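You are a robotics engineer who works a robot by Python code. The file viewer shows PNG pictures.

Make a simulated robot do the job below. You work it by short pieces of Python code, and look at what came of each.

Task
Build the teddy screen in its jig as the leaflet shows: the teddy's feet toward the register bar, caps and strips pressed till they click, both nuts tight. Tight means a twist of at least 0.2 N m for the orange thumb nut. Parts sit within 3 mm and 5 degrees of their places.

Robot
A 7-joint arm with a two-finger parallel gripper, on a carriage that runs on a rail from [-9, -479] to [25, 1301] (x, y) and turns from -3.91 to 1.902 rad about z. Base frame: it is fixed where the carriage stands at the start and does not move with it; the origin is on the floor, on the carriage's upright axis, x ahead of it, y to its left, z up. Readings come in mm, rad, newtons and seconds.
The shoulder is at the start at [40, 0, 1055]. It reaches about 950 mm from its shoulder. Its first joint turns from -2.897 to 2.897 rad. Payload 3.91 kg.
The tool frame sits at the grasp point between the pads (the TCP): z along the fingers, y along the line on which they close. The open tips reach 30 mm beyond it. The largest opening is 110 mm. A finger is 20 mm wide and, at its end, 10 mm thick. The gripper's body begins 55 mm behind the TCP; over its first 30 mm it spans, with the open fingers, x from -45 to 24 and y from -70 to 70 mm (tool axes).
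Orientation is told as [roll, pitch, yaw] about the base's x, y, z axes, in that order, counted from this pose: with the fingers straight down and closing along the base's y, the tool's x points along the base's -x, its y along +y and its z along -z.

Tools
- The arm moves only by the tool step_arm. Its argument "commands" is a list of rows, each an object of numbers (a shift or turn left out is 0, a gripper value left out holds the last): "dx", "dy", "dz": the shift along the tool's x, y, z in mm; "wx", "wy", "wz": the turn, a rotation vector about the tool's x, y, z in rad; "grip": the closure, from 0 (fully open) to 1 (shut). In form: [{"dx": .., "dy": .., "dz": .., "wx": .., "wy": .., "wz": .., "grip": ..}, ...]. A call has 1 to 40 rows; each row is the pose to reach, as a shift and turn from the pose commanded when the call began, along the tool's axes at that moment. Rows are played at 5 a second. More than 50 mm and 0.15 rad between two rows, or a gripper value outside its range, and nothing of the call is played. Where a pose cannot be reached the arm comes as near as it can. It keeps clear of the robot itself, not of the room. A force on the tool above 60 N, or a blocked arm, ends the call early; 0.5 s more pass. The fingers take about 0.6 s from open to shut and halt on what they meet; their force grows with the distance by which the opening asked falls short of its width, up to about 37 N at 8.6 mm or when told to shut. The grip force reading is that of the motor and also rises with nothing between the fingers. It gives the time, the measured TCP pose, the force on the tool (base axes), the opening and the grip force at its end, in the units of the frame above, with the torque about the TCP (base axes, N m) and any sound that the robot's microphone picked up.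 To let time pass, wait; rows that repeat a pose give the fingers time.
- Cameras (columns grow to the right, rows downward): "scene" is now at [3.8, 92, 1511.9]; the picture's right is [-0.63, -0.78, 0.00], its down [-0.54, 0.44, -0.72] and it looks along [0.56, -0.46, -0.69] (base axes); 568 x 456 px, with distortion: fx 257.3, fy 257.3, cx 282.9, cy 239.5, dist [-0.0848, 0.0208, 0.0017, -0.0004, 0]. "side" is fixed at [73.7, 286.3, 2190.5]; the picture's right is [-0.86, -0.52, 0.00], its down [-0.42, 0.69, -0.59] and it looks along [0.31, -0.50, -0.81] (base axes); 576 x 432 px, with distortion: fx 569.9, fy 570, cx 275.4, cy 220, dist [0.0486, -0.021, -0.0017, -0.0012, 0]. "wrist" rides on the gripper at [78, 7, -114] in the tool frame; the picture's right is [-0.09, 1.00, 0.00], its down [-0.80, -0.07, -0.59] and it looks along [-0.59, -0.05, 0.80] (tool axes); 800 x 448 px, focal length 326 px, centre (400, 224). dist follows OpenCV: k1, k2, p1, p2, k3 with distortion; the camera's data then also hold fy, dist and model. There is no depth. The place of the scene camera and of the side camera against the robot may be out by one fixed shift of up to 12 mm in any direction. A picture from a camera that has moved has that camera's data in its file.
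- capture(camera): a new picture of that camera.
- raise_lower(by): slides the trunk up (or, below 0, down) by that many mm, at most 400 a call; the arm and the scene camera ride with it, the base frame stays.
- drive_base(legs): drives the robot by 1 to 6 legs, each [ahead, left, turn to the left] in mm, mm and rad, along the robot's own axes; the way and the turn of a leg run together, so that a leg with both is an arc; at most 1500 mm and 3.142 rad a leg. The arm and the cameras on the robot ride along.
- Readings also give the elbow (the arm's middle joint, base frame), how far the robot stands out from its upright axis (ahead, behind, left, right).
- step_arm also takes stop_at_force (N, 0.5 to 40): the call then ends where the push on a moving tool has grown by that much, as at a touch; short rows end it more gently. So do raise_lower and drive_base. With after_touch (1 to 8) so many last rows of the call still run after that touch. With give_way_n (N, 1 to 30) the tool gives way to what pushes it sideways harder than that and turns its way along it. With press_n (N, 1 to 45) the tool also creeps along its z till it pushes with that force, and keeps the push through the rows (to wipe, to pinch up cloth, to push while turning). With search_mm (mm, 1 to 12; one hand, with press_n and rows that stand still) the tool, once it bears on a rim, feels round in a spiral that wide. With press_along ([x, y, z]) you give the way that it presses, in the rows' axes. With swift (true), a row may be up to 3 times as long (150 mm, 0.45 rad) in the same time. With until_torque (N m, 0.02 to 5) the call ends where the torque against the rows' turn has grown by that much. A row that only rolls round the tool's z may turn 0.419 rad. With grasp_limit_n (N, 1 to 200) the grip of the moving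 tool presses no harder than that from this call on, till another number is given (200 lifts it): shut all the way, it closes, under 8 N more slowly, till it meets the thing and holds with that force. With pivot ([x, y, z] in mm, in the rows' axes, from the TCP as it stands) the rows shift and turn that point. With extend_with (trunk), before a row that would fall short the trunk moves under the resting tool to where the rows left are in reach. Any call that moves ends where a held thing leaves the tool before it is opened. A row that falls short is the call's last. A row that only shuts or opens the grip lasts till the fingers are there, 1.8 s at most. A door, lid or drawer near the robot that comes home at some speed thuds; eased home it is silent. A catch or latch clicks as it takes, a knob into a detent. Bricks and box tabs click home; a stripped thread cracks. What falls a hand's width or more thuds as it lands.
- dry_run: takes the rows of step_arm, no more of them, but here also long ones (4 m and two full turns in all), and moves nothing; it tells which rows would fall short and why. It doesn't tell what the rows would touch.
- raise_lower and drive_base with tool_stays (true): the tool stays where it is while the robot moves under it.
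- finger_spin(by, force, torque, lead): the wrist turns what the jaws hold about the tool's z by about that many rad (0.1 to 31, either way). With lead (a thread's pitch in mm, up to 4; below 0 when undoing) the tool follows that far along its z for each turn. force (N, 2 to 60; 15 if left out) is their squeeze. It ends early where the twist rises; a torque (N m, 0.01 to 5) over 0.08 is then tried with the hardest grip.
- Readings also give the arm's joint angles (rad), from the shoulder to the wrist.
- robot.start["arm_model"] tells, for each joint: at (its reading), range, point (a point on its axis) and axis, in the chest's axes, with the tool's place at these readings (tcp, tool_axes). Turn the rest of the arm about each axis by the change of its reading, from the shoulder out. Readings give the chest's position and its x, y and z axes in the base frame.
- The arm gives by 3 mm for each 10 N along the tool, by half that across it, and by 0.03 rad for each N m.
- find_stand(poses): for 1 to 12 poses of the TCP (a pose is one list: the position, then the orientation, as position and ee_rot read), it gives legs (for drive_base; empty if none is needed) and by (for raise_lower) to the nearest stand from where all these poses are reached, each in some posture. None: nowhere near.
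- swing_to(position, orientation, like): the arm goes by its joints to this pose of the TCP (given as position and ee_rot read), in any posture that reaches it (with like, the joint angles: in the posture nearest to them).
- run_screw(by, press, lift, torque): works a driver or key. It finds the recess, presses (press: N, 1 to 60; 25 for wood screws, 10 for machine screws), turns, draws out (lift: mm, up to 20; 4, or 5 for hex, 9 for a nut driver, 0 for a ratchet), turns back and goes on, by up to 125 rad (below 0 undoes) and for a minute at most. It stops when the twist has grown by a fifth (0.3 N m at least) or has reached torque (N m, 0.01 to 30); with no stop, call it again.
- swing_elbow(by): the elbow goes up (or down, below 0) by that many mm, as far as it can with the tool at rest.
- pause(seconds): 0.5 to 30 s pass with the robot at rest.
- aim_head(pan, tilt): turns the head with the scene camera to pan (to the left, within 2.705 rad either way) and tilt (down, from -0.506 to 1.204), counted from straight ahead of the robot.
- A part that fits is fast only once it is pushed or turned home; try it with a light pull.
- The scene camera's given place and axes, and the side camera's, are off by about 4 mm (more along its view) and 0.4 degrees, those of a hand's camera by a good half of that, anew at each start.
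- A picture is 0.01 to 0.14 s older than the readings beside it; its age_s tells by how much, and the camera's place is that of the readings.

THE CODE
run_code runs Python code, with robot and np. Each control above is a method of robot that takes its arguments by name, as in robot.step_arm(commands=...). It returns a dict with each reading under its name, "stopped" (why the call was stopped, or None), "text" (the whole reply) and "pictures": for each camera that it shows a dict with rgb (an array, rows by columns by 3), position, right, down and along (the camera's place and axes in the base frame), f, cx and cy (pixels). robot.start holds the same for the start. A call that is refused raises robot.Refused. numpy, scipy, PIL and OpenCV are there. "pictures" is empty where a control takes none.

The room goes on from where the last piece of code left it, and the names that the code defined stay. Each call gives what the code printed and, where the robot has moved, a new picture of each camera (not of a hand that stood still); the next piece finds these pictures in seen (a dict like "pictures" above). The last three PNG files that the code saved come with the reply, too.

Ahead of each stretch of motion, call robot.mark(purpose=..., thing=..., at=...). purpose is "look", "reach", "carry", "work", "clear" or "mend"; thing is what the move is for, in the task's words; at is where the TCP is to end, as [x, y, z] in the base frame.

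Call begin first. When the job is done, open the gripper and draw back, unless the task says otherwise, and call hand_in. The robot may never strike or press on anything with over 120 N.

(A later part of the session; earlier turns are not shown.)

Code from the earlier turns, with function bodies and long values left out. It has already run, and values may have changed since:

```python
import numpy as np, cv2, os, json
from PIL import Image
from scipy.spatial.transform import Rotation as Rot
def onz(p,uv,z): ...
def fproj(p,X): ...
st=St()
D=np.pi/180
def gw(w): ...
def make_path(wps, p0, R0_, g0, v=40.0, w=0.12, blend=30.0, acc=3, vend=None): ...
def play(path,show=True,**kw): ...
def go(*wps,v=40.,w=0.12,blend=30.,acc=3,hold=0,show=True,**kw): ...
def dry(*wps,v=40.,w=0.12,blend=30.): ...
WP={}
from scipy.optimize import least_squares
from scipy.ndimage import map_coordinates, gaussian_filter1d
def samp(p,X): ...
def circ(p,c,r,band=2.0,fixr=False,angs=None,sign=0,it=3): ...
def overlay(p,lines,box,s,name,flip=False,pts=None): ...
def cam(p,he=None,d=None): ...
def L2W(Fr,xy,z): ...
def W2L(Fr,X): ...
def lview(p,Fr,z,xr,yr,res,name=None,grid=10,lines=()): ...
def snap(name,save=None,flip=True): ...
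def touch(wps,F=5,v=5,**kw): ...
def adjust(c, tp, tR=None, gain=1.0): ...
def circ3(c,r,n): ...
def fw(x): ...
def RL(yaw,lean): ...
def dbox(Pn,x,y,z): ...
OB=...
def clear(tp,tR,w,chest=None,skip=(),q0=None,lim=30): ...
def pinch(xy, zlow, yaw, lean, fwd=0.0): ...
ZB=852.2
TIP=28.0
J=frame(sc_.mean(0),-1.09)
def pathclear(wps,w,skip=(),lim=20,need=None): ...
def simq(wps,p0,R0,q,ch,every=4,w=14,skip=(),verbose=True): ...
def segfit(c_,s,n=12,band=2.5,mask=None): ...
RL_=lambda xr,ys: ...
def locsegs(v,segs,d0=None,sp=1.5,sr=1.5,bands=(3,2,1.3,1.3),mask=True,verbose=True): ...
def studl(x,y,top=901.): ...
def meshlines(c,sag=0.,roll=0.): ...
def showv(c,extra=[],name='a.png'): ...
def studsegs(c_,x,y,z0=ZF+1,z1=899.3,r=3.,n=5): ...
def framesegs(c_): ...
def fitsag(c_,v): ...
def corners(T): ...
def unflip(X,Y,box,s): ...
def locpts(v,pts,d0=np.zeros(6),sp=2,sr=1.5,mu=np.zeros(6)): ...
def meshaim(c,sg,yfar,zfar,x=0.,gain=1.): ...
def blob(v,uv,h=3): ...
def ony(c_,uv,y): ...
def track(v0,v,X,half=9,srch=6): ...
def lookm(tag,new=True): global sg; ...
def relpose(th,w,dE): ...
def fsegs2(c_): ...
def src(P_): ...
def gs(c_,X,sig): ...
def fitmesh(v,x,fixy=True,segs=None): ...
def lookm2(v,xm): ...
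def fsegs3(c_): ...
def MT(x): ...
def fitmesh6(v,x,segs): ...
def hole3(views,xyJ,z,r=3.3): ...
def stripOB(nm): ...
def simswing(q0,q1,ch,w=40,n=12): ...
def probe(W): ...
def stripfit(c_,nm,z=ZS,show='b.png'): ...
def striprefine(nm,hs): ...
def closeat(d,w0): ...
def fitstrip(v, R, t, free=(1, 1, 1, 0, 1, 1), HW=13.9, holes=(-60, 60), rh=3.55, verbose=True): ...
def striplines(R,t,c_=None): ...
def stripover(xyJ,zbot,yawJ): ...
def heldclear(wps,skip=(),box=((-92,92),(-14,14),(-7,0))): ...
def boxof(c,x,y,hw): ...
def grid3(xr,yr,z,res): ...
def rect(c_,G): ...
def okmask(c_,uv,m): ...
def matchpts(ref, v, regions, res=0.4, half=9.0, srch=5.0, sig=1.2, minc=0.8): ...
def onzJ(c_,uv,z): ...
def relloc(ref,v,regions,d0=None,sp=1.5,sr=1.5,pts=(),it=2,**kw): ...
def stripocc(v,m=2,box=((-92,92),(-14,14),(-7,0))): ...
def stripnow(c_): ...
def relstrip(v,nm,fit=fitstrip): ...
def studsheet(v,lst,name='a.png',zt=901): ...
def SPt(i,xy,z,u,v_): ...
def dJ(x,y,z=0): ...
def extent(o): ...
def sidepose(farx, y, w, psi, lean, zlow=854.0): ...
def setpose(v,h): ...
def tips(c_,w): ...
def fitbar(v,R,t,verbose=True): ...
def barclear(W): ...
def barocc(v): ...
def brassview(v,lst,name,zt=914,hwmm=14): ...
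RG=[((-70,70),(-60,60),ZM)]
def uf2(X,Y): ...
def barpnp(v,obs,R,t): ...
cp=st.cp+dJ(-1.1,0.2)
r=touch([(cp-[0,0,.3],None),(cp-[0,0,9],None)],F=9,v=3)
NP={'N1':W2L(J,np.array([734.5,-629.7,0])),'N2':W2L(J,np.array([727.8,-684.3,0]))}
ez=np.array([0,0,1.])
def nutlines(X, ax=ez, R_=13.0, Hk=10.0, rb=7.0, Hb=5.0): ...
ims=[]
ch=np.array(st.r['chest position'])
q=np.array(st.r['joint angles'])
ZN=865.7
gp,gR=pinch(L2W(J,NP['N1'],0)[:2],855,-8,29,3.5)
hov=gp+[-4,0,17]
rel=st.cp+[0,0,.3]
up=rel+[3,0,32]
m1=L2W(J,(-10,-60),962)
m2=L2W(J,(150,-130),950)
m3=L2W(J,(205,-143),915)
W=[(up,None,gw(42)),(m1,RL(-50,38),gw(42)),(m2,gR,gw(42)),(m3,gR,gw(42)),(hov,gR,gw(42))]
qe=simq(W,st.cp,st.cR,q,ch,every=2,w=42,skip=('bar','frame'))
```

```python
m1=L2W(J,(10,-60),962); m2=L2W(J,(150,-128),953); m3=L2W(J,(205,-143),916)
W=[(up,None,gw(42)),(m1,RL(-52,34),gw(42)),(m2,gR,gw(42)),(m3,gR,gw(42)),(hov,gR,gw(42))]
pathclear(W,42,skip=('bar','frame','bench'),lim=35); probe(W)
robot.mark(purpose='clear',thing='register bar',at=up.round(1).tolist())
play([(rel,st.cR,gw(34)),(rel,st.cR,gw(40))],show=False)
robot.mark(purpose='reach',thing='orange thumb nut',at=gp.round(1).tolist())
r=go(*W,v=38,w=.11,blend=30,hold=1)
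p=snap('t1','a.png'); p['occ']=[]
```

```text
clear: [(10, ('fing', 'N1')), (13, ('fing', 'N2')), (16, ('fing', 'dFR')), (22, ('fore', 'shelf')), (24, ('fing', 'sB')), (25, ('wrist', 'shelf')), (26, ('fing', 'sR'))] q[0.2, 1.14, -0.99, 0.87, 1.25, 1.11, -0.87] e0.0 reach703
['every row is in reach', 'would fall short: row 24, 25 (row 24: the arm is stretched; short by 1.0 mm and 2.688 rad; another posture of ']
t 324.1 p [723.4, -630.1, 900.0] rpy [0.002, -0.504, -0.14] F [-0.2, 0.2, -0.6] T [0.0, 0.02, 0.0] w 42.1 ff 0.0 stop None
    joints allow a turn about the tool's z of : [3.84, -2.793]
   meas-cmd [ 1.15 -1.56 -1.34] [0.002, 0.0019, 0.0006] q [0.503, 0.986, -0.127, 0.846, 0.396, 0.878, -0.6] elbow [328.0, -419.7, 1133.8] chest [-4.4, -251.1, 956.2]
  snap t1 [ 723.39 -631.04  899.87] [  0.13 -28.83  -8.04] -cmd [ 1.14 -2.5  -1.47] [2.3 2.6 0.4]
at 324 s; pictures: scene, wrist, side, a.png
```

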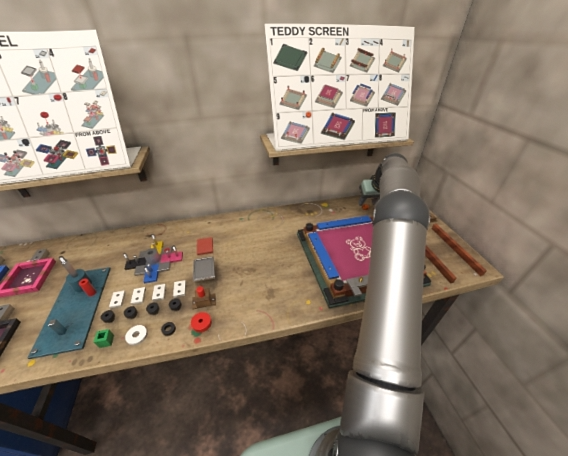

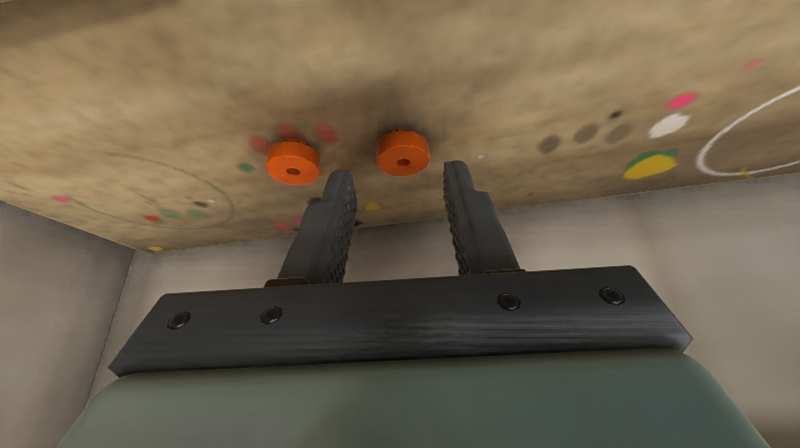

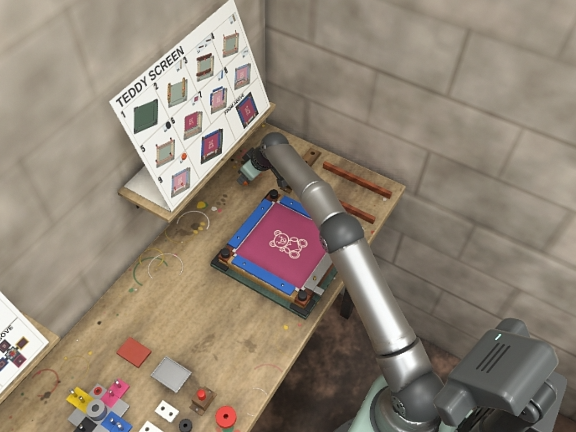

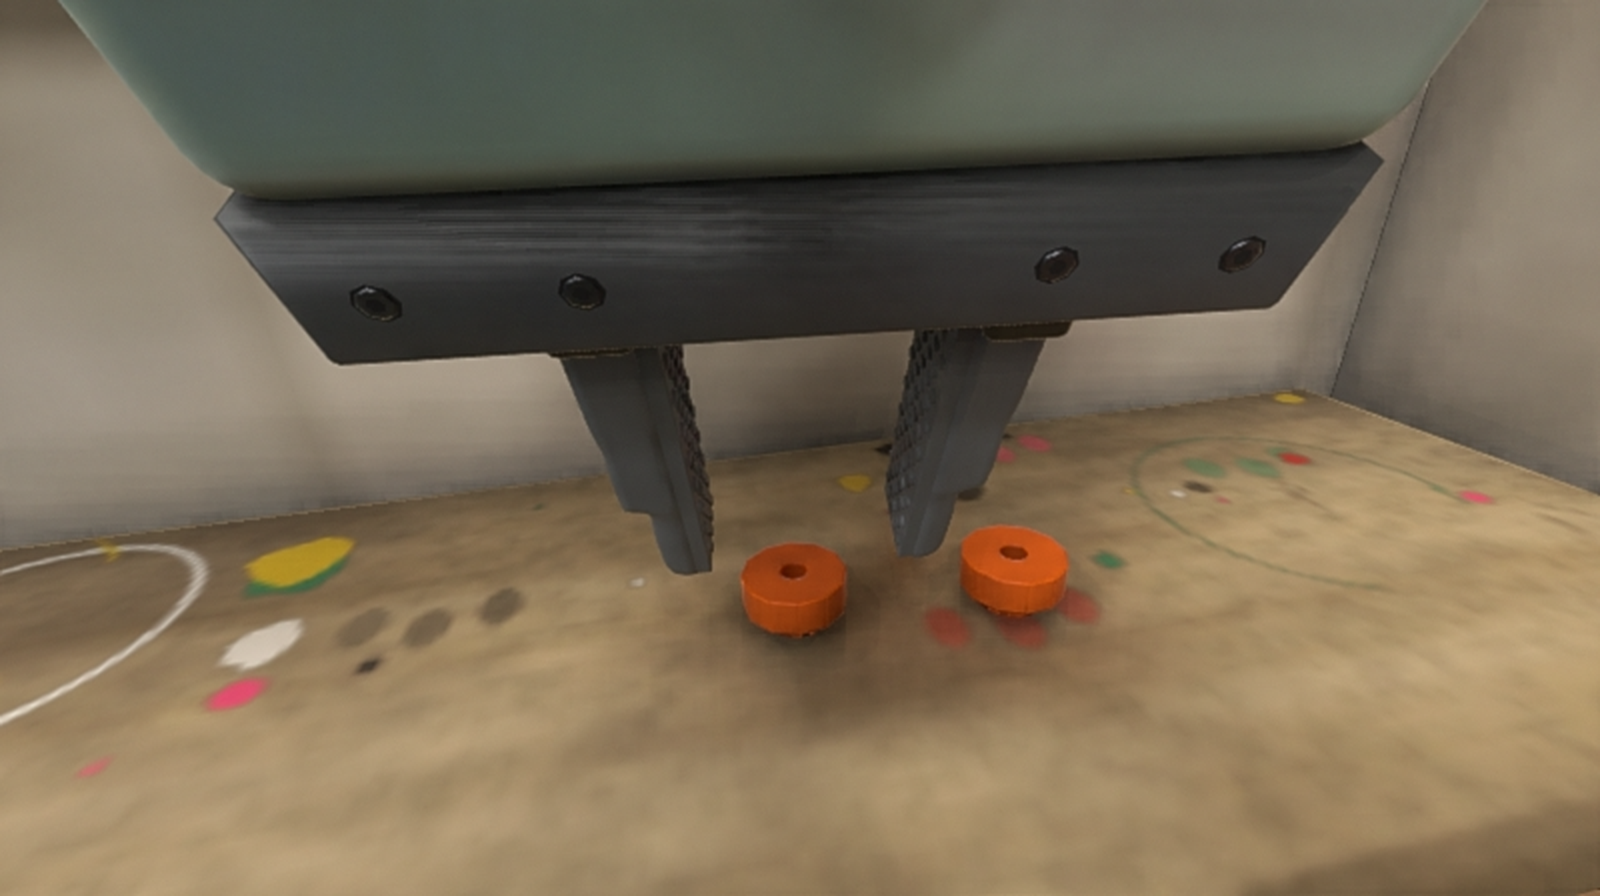

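```python
WP['t1']['d']=np.array([1.3,.5,-.6,0,0,-1.])
c=relloc('r7','t1',[((228,330),(-130,0),ZB)],d0=WP['t1']['d'],sp=1.5,sr=1.5,sig=2,minc=.7)
res={}
for k in NP:
    X=L2W(J,NP[k],ZN); hh=circ(c,X,3.1,band=2.2,sign=1); print(k,W2L(J,hh[0]),hh[1:]); res[k]=hh[0]
    oo=circ(c,hh[0],12.8,band=1.5,angs=np.linspace(-100,100,50)*D); print('  outer',W2L(J,oo[0]),oo[1:])
a=overlay(c,sum([nutlines(res[k],Hk=9,Hb=4.5,rb=7.5) for k in NP],[]),(255,115,445,195),8,None,flip=True); b=overlay(c,[],(255,115,445,195),8,None,flip=True)
Image.fromarray(np.vstack([a,b])).save('a.png')
lview(c,J,ZN,(215,255),(-220,-128),.07,'b.png',grid=10);
```

```text
n 58 {np.float64(852.2): (58, [0.06, 0.16])} d [ 1.77  3.05 -1.7   2.43 -5.05 -0.31] +- [0.34 0.17 0.35 1.52 1.66 1.41]
N1 [ 237.21 -148.45] (np.float64(4.156255403990852), np.float64(0.4859664657320687))
  outer [ 234.81 -147.6 ] (np.float64(13.241743886682714), np.float64(0.5748855288447678))
N2 [ 231.18 -199.44] (np.float64(3.6671661917895357), np.float64(0.6613821415993315))
  outer [ 227.98 -197.41] (np.float64(13.386823141343339), np.float64(0.11000855447751778))
at 324 s; pictures: a.png, b.png
```

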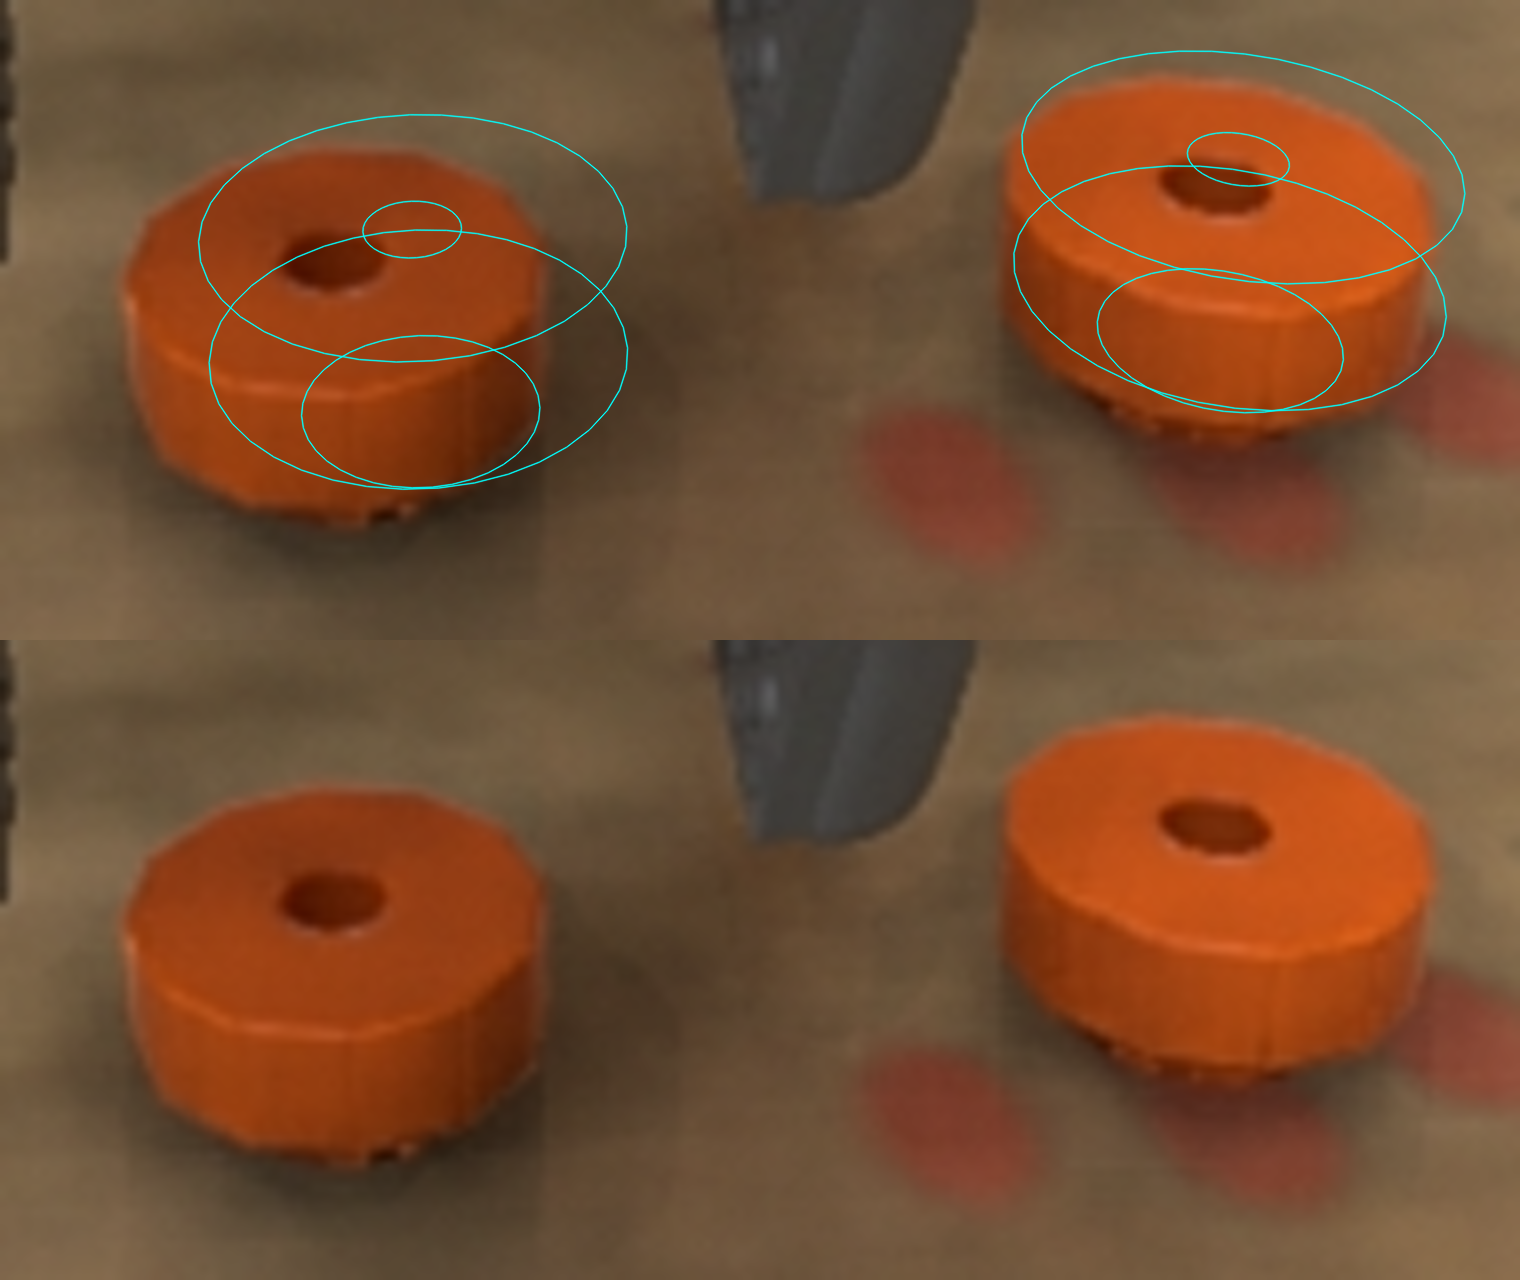

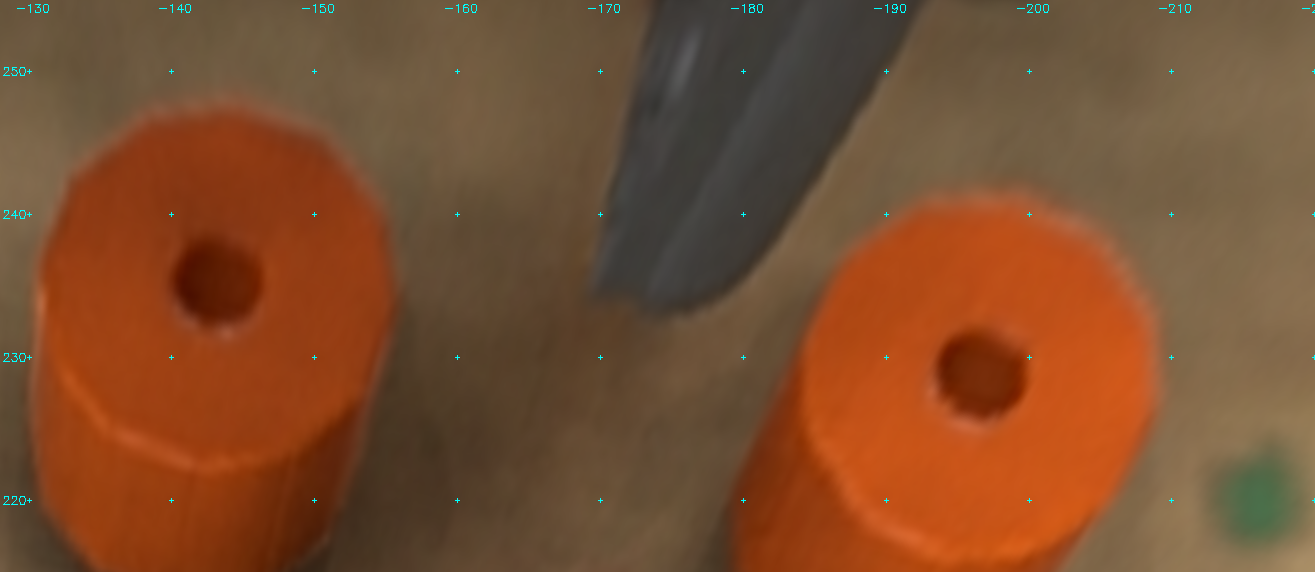

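```python
def nuthole(v,X,rad=4.5):
    c_=cam(v); uv=fproj(c_,X)[0]; s=c_['f']/((X-c_['position'])@c_['along']); h=int(np.ceil(rad*s))+1
    x0,y0=int(round(uv[0]))-h,int(round(uv[1]))-h; P=c_['rgb'][y0:y0+2*h+1,x0:x0+2*h+1].astype(float)
    Y,X_=np.mgrid[0:2*h+1,0:2*h+1]; R_=P[...,0]
    ray=(X-c_['position']); sn=abs(ray[2])/np.linalg.norm(ray); ctr=uv-[x0,y0]
    for _ in range(4):
        m=((X_-ctr[0])/(rad*s))**2+((Y-ctr[1])/max(rad*s*sn*1.25,1.8))**2<=1
        bg=np.percentile(R_[m],80); w=np.clip(bg-R_-.12*(bg-R_[m].min()),0,None)*m; ctr=np.array([(w*X_).sum(),(w*Y).sum()])/w.sum()
    return ctr+[x0,y0]
obs={'N1':[],'N2':[]}
for k,vs in (('N1',('r7','r8','r9','r10','r1')),('N2',('r7','r8','r9','r10','q4','q7'))):
    for v in vs: obs[k].append((v,nuthole(v,L2W(J,NP[k],865.3))))
for k in obs:
    f=lambda x:np.concatenate([fproj(cam(v),L2W(J,x[:2],x[2]))[0]-uv for v,uv in obs[k]])
    s_=least_squares(f,np.r_[NP[k],865.5],loss='soft_l1',f_scale=.3); print(k,s_.x,s_.fun.round(1),np.sqrt(np.diag(np.linalg.inv(s_.jac.T@s_.jac)))*.3)
u1=nuthole('t1',L2W(J,(235.1,-143.2),ZN)); u2=nuthole('t1',L2W(J,(228.8,-196.6),ZN))
c0=cam('t1',None,np.array([1.3,.5,0,0,0,0]))
for z in (864,865,866): a_,b_=[W2L(J,onz(c0,u,z))[0] for u in(u1,u2)]; print(z,a_,b_,np.linalg.norm(a_-b_))
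```

```text
N1 [ 238.31 -151.56  863.45] [-0.4  0.4  0.9  0.   0.5  0.  -0.1 -0.1 -1.2 -3.6] [1.96 5.04 1.49]
N2 [ 229.84 -201.27  864.9 ] [ 0.   0.2 -0.3  0.2  0.5  0.1  0.1 -0.  -0.3 -0.3  0.5 -2.8] [0.31 0.61 0.25]
864 [ 239.65 -146.15] [ 232.91 -201.93] 56.18326334902549
865 [ 238.25 -145.94] [ 231.58 -201.13] 55.59197002265543
866 [ 236.85 -145.73] [ 230.25 -200.34] 55.00067669628535
at 324 s; pictures: none, as the robot has not moved
```

```python
ZN=865.; WP['t1']['d']=np.array([1.3,.5,0,0,0,0.]); c=cam('t1')
def nutphase(c_,X,ax=ez,ref_=np.array([1.,0,0]),angs=None):
    # direction of a flat's normal (deg, about ax from ref_), mean radius, centre offset, from the top rim
    e1=ref_-ax*(ref_@ax); e1/=np.linalg.norm(e1); e2=np.cross(ax,e1); v=X-c_['position']; a0=np.arctan2(v@e2,v@e1)
    a=a0+(np.linspace(-95,95,96)*D if angs is None else angs*D); rr=np.arange(11,14.6,.04)
    Pn=X+(np.outer(np.cos(a),rr))[...,None]*e1+(np.outer(np.sin(a),rr))[...,None]*e2
    V=samp(c_,Pn); o=V[...,0]-V[...,1]*1.2-V[...,2]*.3; g=-gaussian_filter1d(o,5,axis=1,order=1); r_=rr[g.argmax(1)]
    best=None
    for ph in np.arange(0,30,3.):
        f=lambda x:x[1]/np.cos((a-x[0]*D+np.pi/12)%(np.pi/6)-np.pi/12)+x[2]*np.cos(a)+x[3]*np.sin(a)-r_
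        s_=least_squares(f,[ph,12.5,0,0],loss='soft_l1',f_scale=.1)
        if best is None or s_.cost<best.cost: best=s_
    return best.x[0]%30,best.x[1],best.x[2:],np.median(np.abs(best.fun))
NW={'N1':onz(c,u1,ZN)[0],'N2':onz(c,u2,ZN)[0]}
for k in NW: print(k,NW[k],nutphase(c,NW[k]))
for k in NW: OB[k]=(lambda xy:(lambda P_:np.maximum(np.linalg.norm(P_[:,:2]-xy,axis=1)-13,P_[:,2]-ZN)))(W2L(J,NW[k]))
for yaw in(-16,-14,14):
    p_,R_=pinch(NW['N1'][:2],854.6,yaw,28.5,3.5); print(yaw,clear(p_,R_,36,ch,q0=np.array(st.r['joint angles']),skip=('N1','bench'),lim=35))
```

```text
N1 [ 736.07 -628.99  865.  ] (np.float64(6.037095044325373), np.float64(12.571904450034673), array([-0.73, -0.42]), np.float64(0.049128787027042264))
N2 [ 728.34 -684.04  865.  ] (np.float64(1.345774549024874), np.float64(12.633349918762868), array([-0.4 ,  0.08]), np.float64(0.06606664515348815))
-16 ([(10, 'fing', 'N2'), (15, 'cam', 'dFR'), (25, 'cam', 'sB'), (26, 'fore', 'shelf'), (28, 'cam', 'sR'), (29, 'wrist', 'shelf')], 'q[0.47, 0.99, -0.15, 0.88, 0.33, 0.81, -0.41] e0.0 reach701')
-14 ([(10, 'fing', 'N2'), (14, 'cam', 'dFR'), (26, 'fore', 'shelf'), (27, 'cam', 'sB'), (28, 'cam', 'sR'), (29, 'wrist', 'shelf')], 'q[0.47, 0.99, -0.14, 0.88, 0.34, 0.82, -0.46] e0.0 reach702')
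14 ([(7, 'fing', 'N2'), (26, 'fore', 'shelf'), (29, 'wrist', 'shelf'), (34, 'cam', 'dFR')], 'q[0.56, 1.13, -0.1, 0.6, 0.51, 1.11, -1.0] e0.0 reach729')
at 324 s; pictures: none, as the robot has not moved
```

```python
gp,gR=pinch(NW['N1'][:2],854.8,-23,29.5,3.5)
cp,cR=adjust(c,gp+[0,0,.6],gR)
W=[(cp+[-.5,0,12],cR,gw(38)),(cp,cR,gw(37))]
pathclear(W,None,skip=('bench',),lim=30)
r=touch(W,F=5,v=7)
p=snap('t2','a.png'); p['occ']=[]
RGN=[((200,335),(-300,-40),ZB)]
def nutocc(v):
    c_=cam(v)
    WP[v]['occ']=WP[v].get('occ',[])+[(np.array([NW[k]+[x,y,z] for x in(-15,15) for y in(-15,15) for z in(2,-13)])-c_['t'])@c_['R'] for k in NW]
nutocc('t1'); WP['t2']['d']=WP['t1']['d']; nutocc('t2')
c=relloc('t1','t2',RGN,sig=1.3,minc=.75)
print('nut in tool',c['R'].T@(NW['N1']-c['t']),'want',gR.T@(NW['N1']-gp),'low',(c['t']+c['R']@[10,0,TIP])[2])
overlay(c,nutlines(NW['N1'],Hk=9,Hb=4,rb=7.5),(330,130,470,220),8,'b.png',flip=True);
```

```text
clear: [(5, ('fing', 'N1')), (11, ('fing', 'N2')), (20, ('cam', 'dFR')), (20, ('fore', 'shelf')), (23, ('cam', 'sB')), (23, ('wrist', 'shelf')), (29, ('cam', 'steel'))] q[0.44, 0.95, -0.16, 0.96, 0.26, 0.73, -0.24] e0.0 reach692
t 326.4 p [724.8, -624.1, 885.3] rpy [-0.001, -0.521, -0.398] F [-0.1, -0.3, 0.4] T [-0.02, 0.02, -0.02] w 36.4 ff 0.1 stop None
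    joints allow a turn about the tool's z of : [3.491, -3.142]
  snap t2 [ 725.3  -624.18  886.18] [ -0.11 -29.86 -22.82] -cmd [-0.43 -0.55  0.01] [-1.  -3.2  2.7]
n 92 {np.float64(852.2): (92, [0.05, 0.04])} d [ 1.71 -0.05  0.24  0.43  0.32 -0.8 ] +- [0.08 0.07 0.06 0.5  0.59 0.71]
nut in tool [ 1.81 -0.83 23.65] want [ 1.93 -0.   20.85] low 857.1475561055437
at 326 s; pictures: scene, wrist, side, a.png, b.png
```

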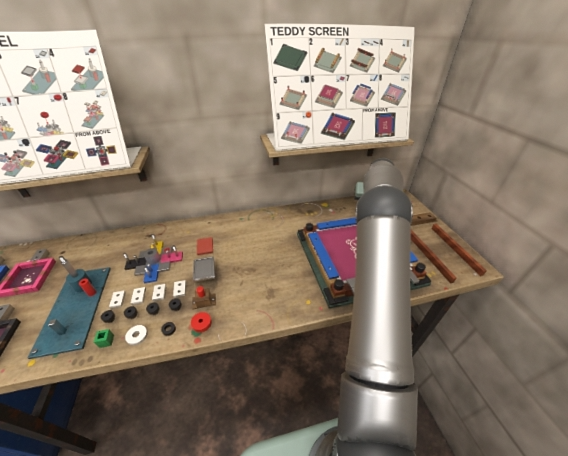

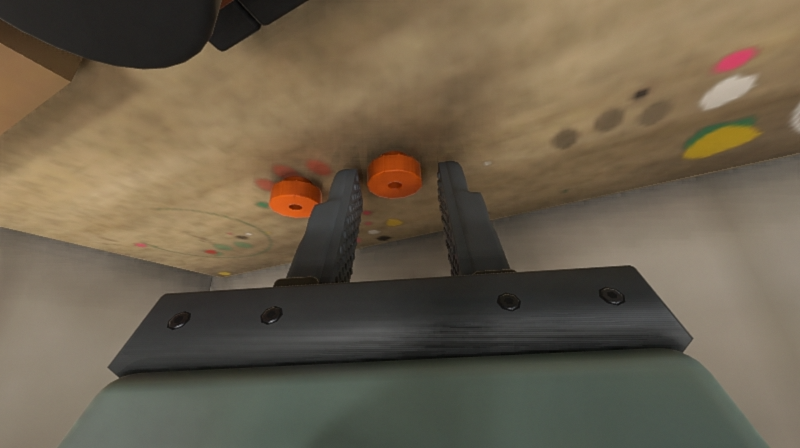

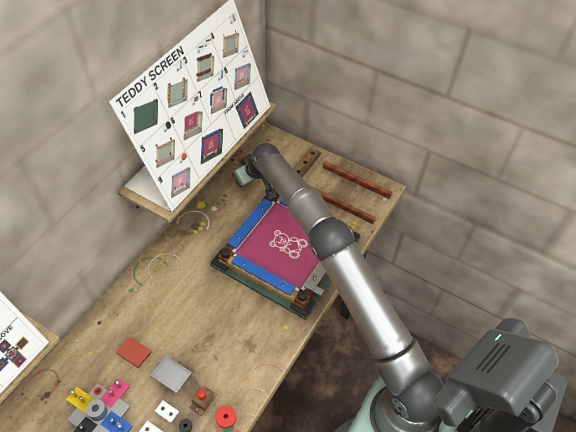

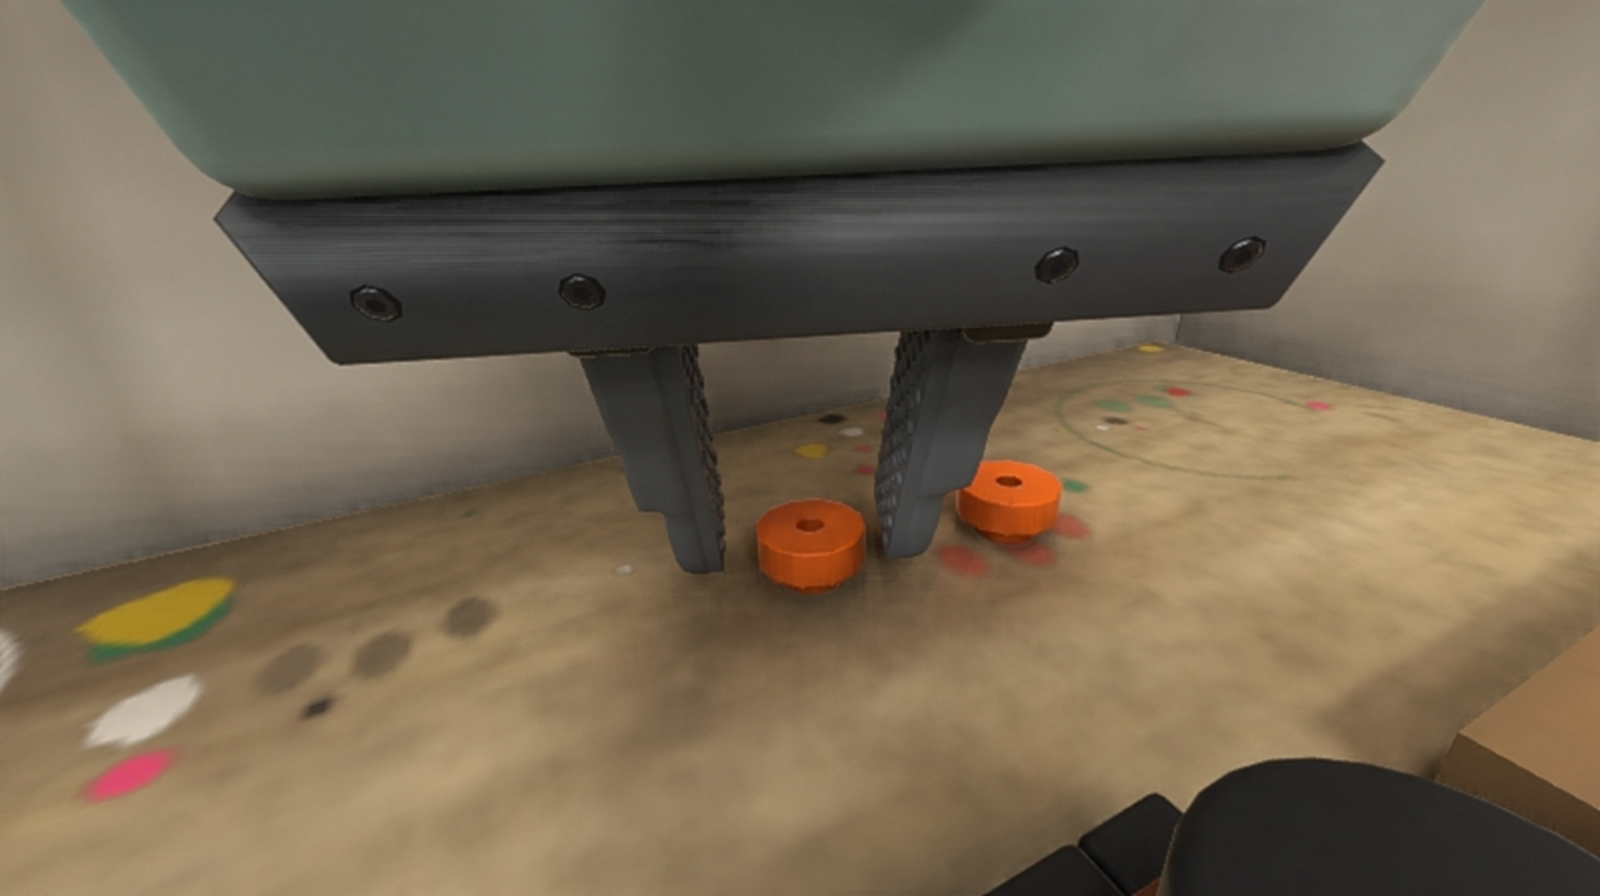

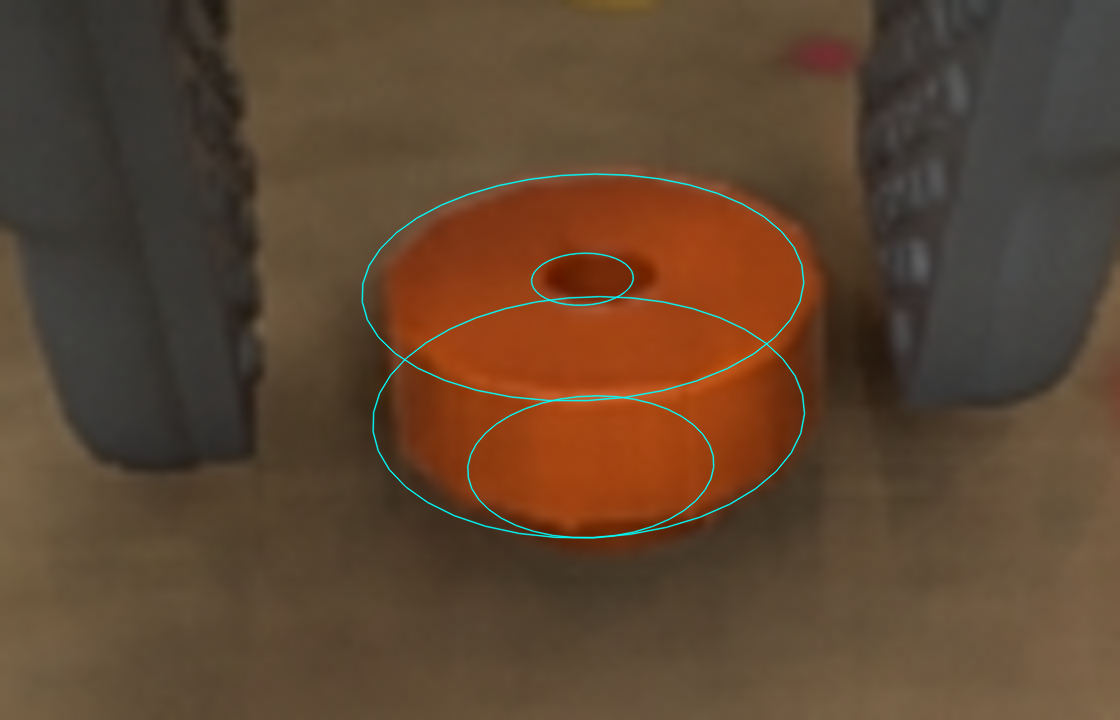

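```python
def nuthole(v,X,rad=4.6):
    c_=cam(v)
    for _ in range(4):
        g=np.arange(-rad,rad+.01,.1); A,B_=np.meshgrid(g,g,indexing='ij'); m=A**2+B_**2<=rad**2
        R_=samp(c_,X+np.stack([A,B_,0*A],-1))[...,0]; ring=m&(A**2+B_**2>=(rad-.7)**2)
        co=np.linalg.lstsq(np.c_[np.ones(ring.sum()),A[ring],B_[ring]],R_[ring],rcond=None)[0]; bg=co[0]+co[1]*A+co[2]*B_
        dk=(bg-R_)/bg; top=np.percentile(dk[m],85); w=np.clip((dk/top-.25)/.35,0,1)*m
        X=X+np.array([(w*A).sum(),(w*B_).sum(),0])/w.sum()
    return X,np.sqrt(w.sum()*.01/np.pi)
for v in('t1','t2'): print(v,[nuthole(v,NW[k]) for k in NW])
NW['N1']=nuthole('t2',NW['N1'])[0]; NW['N2']=nuthole('t2',NW['N2'])[0]
gp,gR=pinch(NW['N1'][:2],854.8,-23,29.5,3.5)
d_=gp-c['t']; print(d_)
d_=d_*np.array([.6,.6,.75])
cp=st.cp+d_
r=play([(cp,st.cR,st.grip),(cp,st.cR,gw(31)),(cp,st.cR,gw(27)),(cp,st.cR,gw(22)),(cp,st.cR,1.0),(cp,st.cR,1.0)])
p=snap('t3','a.png'); p['occ']=[]; WP['t3']['d']=WP['t2']['d']; nutocc('t3')
c=relloc('t2','t3',RGN,sig=1.3,minc=.75)
X,rr=nuthole('t3',NW['N1']); Nt=c['R'].T@(X-c['t']); Na=c['R'].T@ez
print('nut',X,rr,'in tool',Nt,Na,'low',(c['t']+c['R']@[10,0,TIP])[2])
overlay(c,nutlines(X,Hk=8,Hb=5,rb=8),(330,130,470,220),8,'b.png',flip=True);
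```

```text
t1 [(array([ 735.74, -629.22,  865.  ]), np.float64(3.1948967767467376)), (array([ 728.31, -684.17,  865.  ]), np.float64(3.2823662755837386))]
t2 [(array([ 735.72, -629.91,  865.  ]), np.float64(3.198067685177409)), (array([ 728.41, -684.96,  865.  ]), np.float64(3.2456400913807855))]
[ 0.81 -2.32 -2.32]
t 327.9 p [726.4, -624.3, 883.6] rpy [-0.001, -0.519, -0.398] F [1.0, 0.3, -0.6] T [0.01, -0.02, -0.02] w 23.9 ff 36.5 stop None
    mean force : [0.02, -0.06, 0.2]
    joints allow a turn about the tool's z of : [3.491, -3.142]
   meas-cmd [ 0.18  0.73 -0.83] [0.0005, -0.0015, 0.0034] q [0.394, 0.965, -0.255, 0.955, 0.375, 0.738, -0.304] elbow [339.3, -389.4, 1141.8] chest [-4.4, -251.1, 956.2]
  snap t3 [ 726.27 -625.01  883.92] [ -0.13 -29.81 -22.86] -cmd [ 0.05  0.02 -0.51] [-1.  -2.4  1.9]
n 106 {np.float64(852.2): (106, [0.05, 0.05])} d [ 0.52 -0.03  0.26  0.59  0.25 -0.25] +- [0.08 0.07 0.05 0.46 0.55 0.66]
nut [ 736.1 -629.1  865. ] 2.995120150460607 in tool [ 0.72 -0.09 21.69] [-0.5  -0.   -0.87] low 854.9095871112046
at 328 s; pictures: scene, wrist, side, a.png, b.png
```

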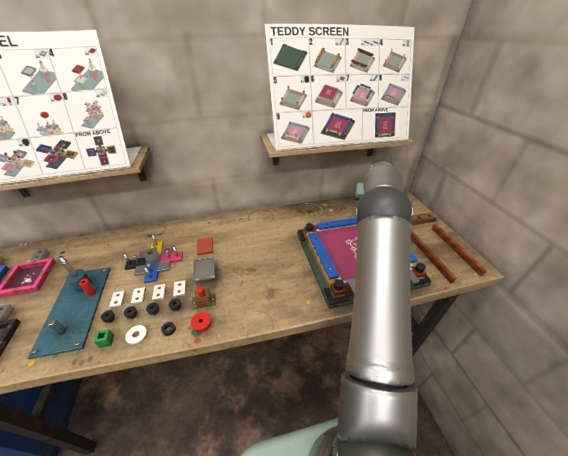

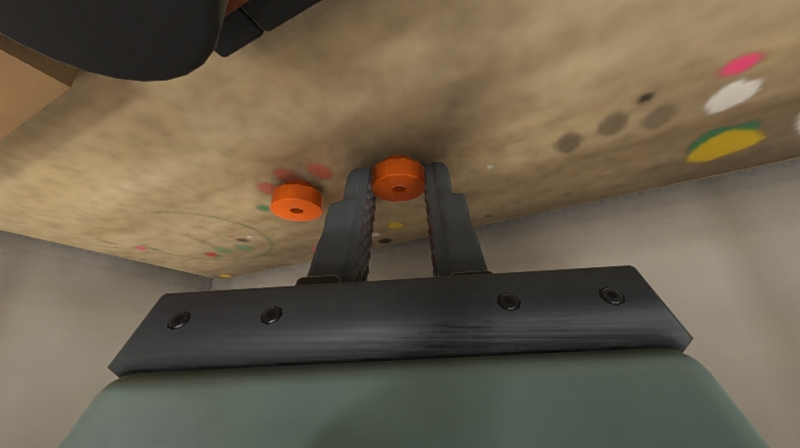

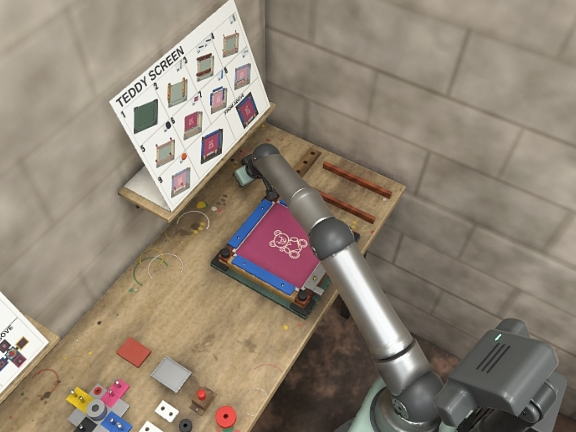

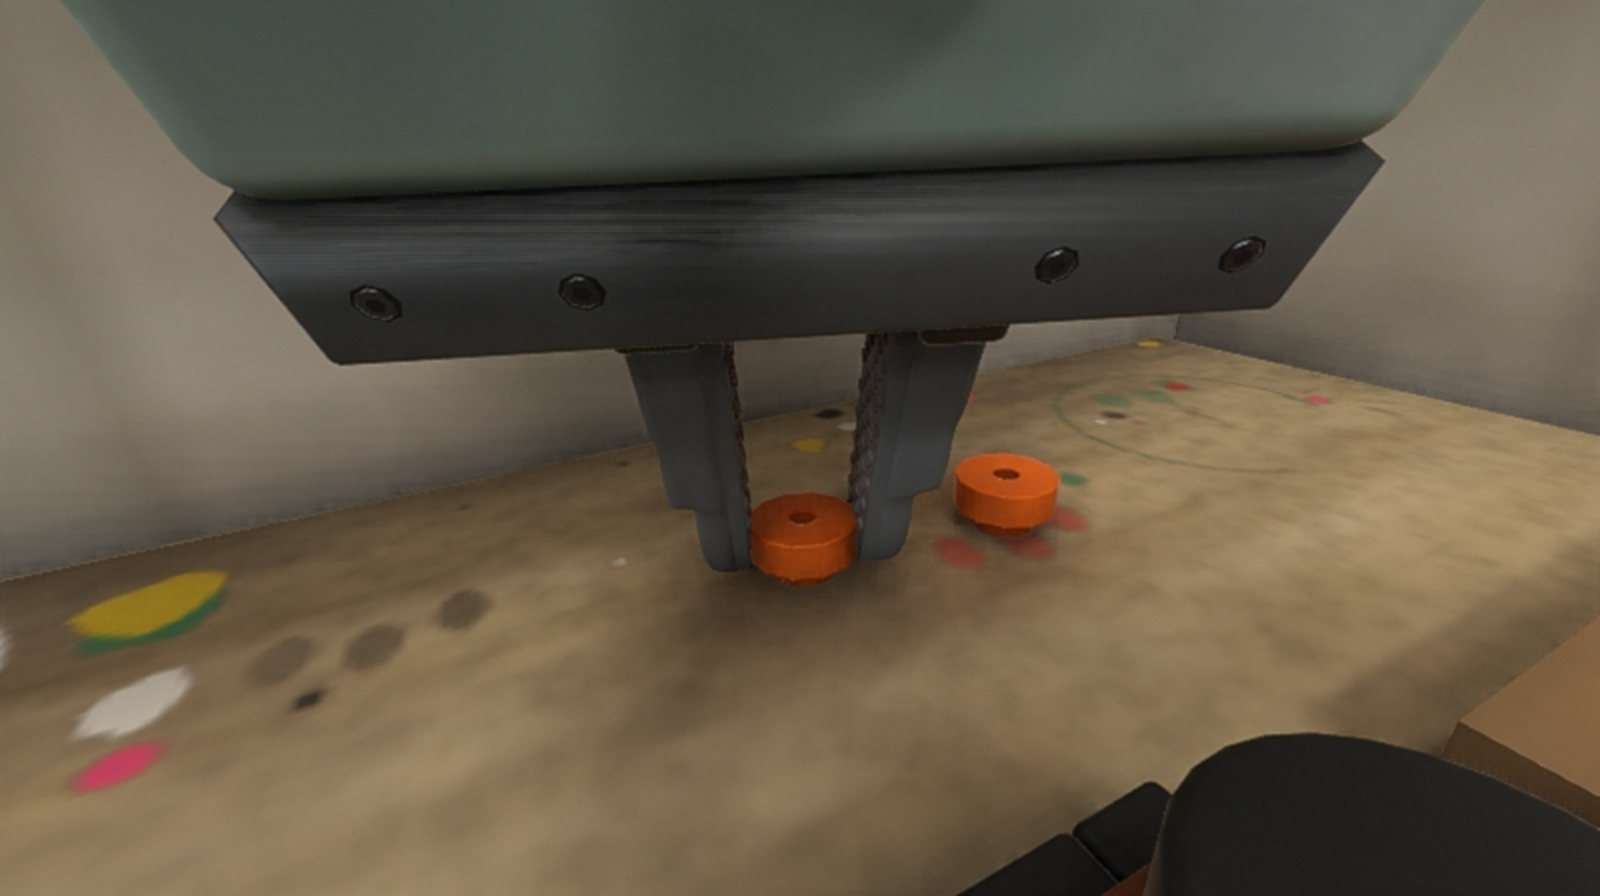

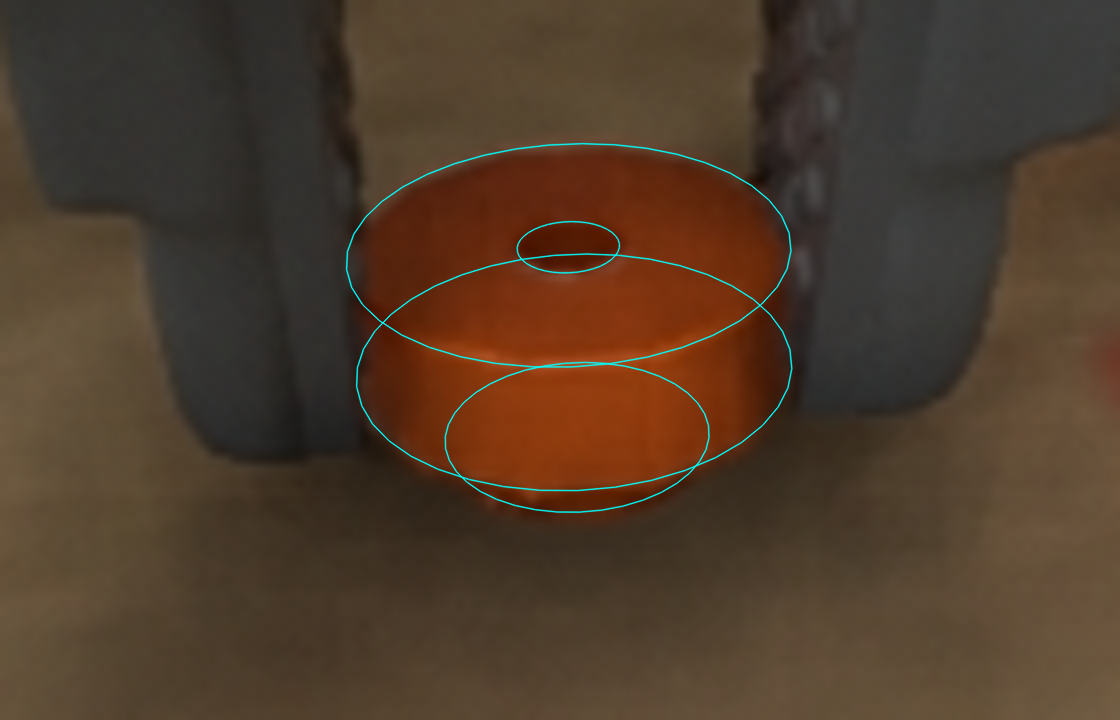

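```python
OB.pop('N1',None)
HN=12.8
def nutover(xyJ,zbot,yaw):
    R0_=RL(yaw,29.8); a=R0_@Na; rv=np.cross(a,ez); R=Rot.from_rotvec(rv).as_matrix()@R0_
    return L2W(J,xyJ,zbot+HN)-R@Nt,R
def nutclear(W):
    worst={}; P0=np.vstack([np.array(q_) for q_ in nutlines(Nt,Na,Hk=8,Hb=5,rb=8.5)])
    for p_,R_,g_ in make_path(W,st.cp,st.cR,0,v=10):
        P_=P0@R_.T+p_; Pl=np.c_[W2L(J,P_),P_[:,2]]
        for o,fn in OB.items():
            if o!='bench': worst[o]=min(worst.get(o,999),round(float(fn(Pl).min())))
    print('nut',sorted((d,o) for o,d in worst.items())[:5])
Y0=-75
W=[nutover((231,-144),866,-23),nutover((190,-128),924,-23),nutover((120,-95),930,-35),nutover((0,-70),930,-70),nutover((-105,-60),928,Y0),nutover((-120,-60),924,Y0)]
q=np.array(st.r['joint angles']); ch=np.array(st.r['chest position'])
qe=simq(W,st.cp,st.cR,q,ch,every=2,w=24); nutclear(W); pathclear(W,24,lim=35,skip=('bench',))
W2=[nutover((-120,-60),911,y) for y in range(Y0,-181,-15)]
simq(W2,*W[-1],qe,ch,every=3,w=24)
dry(*(W+W2)); probe(W)
```

```text
0 [ 720. -623.  896.] [ 0.39  0.93 -0.26  0.98  0.37  0.74 -0.3 ] 0.0 elb [ 334. -385. 1153.]
2 [ 683. -608.  946.] [ 0.38  0.76 -0.26  1.17  0.35  0.74 -0.32] 0.0 elb [ 300. -366. 1206.]
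4 [ 618. -575.  961.] [ 0.29  0.55 -0.29  1.5   0.19  0.6  -0.04] 0.0 elb [ 252. -327. 1262.]
6 [ 572. -559.  962.] [ 0.2   0.44 -0.34  1.67 -0.04  0.56  0.37] 0.0 elb [ 224. -303. 1284.]
8 [ 527. -547.  962.] [ 0.13  0.37 -0.38  1.79 -0.27  0.59  0.79] 0.0 elb [ 201. -287. 1298.]
10 [ 474. -536.  962.] [ 0.09  0.27 -0.41  1.93 -0.44  0.63  1.1 ] 0.0 elb [ 168. -278. 1313.]
12 [ 406. -528.  960.] [ 0.09  0.12 -0.42  2.12 -0.57  0.61  1.23] 0.0 elb [ 114. -274. 1329.]
14 [ 377. -526.  956.] [ 0.11  0.06 -0.42  2.2  -0.63  0.6   1.27] 0.0 elb [  92. -273. 1333.]
 margin [2.47 1.13 2.15 0.36 2.23 1.26 1.74] [(14, ('fing', 'bench')), (15, ('fing', 'studs')), (19, ('fing', 'N2')), (21, ('fing', 'dFR')), (24, ('fore', 'shelf'))]
nut [(11, 'studs'), (18, 'dFR'), (23, 'bar'), (27, 'sB'), (29, 'frame')]
clear: [(15, ('fing', 'studs')), (19, ('fing', 'N2')), (21, ('fing', 'dFR')), (24, ('fore', 'shelf')), (26, ('fing', 'bar')), (27, ('wrist', 'shelf')), (29, ('cam', 'dFR'))] q[0.11, 0.06, -0.42, 2.2, -0.63, 0.6, 1.27] e0.0 reach403
0 [ 377. -526.  944.] [ 0.11  0.09 -0.42  2.22 -0.65  0.56  1.29] 0.0 elb [ 100. -274. 1332.]
3 [ 380. -526.  943.] [ 0.07  0.16 -0.42  2.14 -0.63  0.73  1.58] 0.0 elb [ 127. -273. 1326.]
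6 [ 383. -527.  943.] [ 0.06  0.25 -0.43  2.02 -0.54  0.91  1.81] 0.0 elb [ 161. -275. 1316.]
9 [ 386. -529.  943.] [ 0.09  0.34 -0.43  1.9  -0.42  1.09  2.01] 0.0 elb [ 192. -281. 1303.]
12 [ 388. -531.  943.] [ 0.14  0.42 -0.44  1.78 -0.29  1.25  2.2 ] 0.0 elb [ 219. -292. 1289.]
15 [ 389. -535.  943.] [ 0.2   0.49 -0.45  1.67 -0.16  1.39  2.4 ] 0.0 elb [ 238. -308. 1275.]
18 [ 390. -536.  943.] [ 0.23  0.52 -0.45  1.63 -0.1   1.45  2.5 ] 0.0 elb [ 245. -317. 1269.]
 margin [2.63 1.54 2.11 0.35 2.21 0.56 0.5 ] [(9, ('fing', 'studs')), (13, ('fing', 'bar')), (19, ('fing', 'frame'))]
31 every row is in reach
['every row is in reach', 'every row is in reach']
at 328 s; pictures: scene, wrist, side
```

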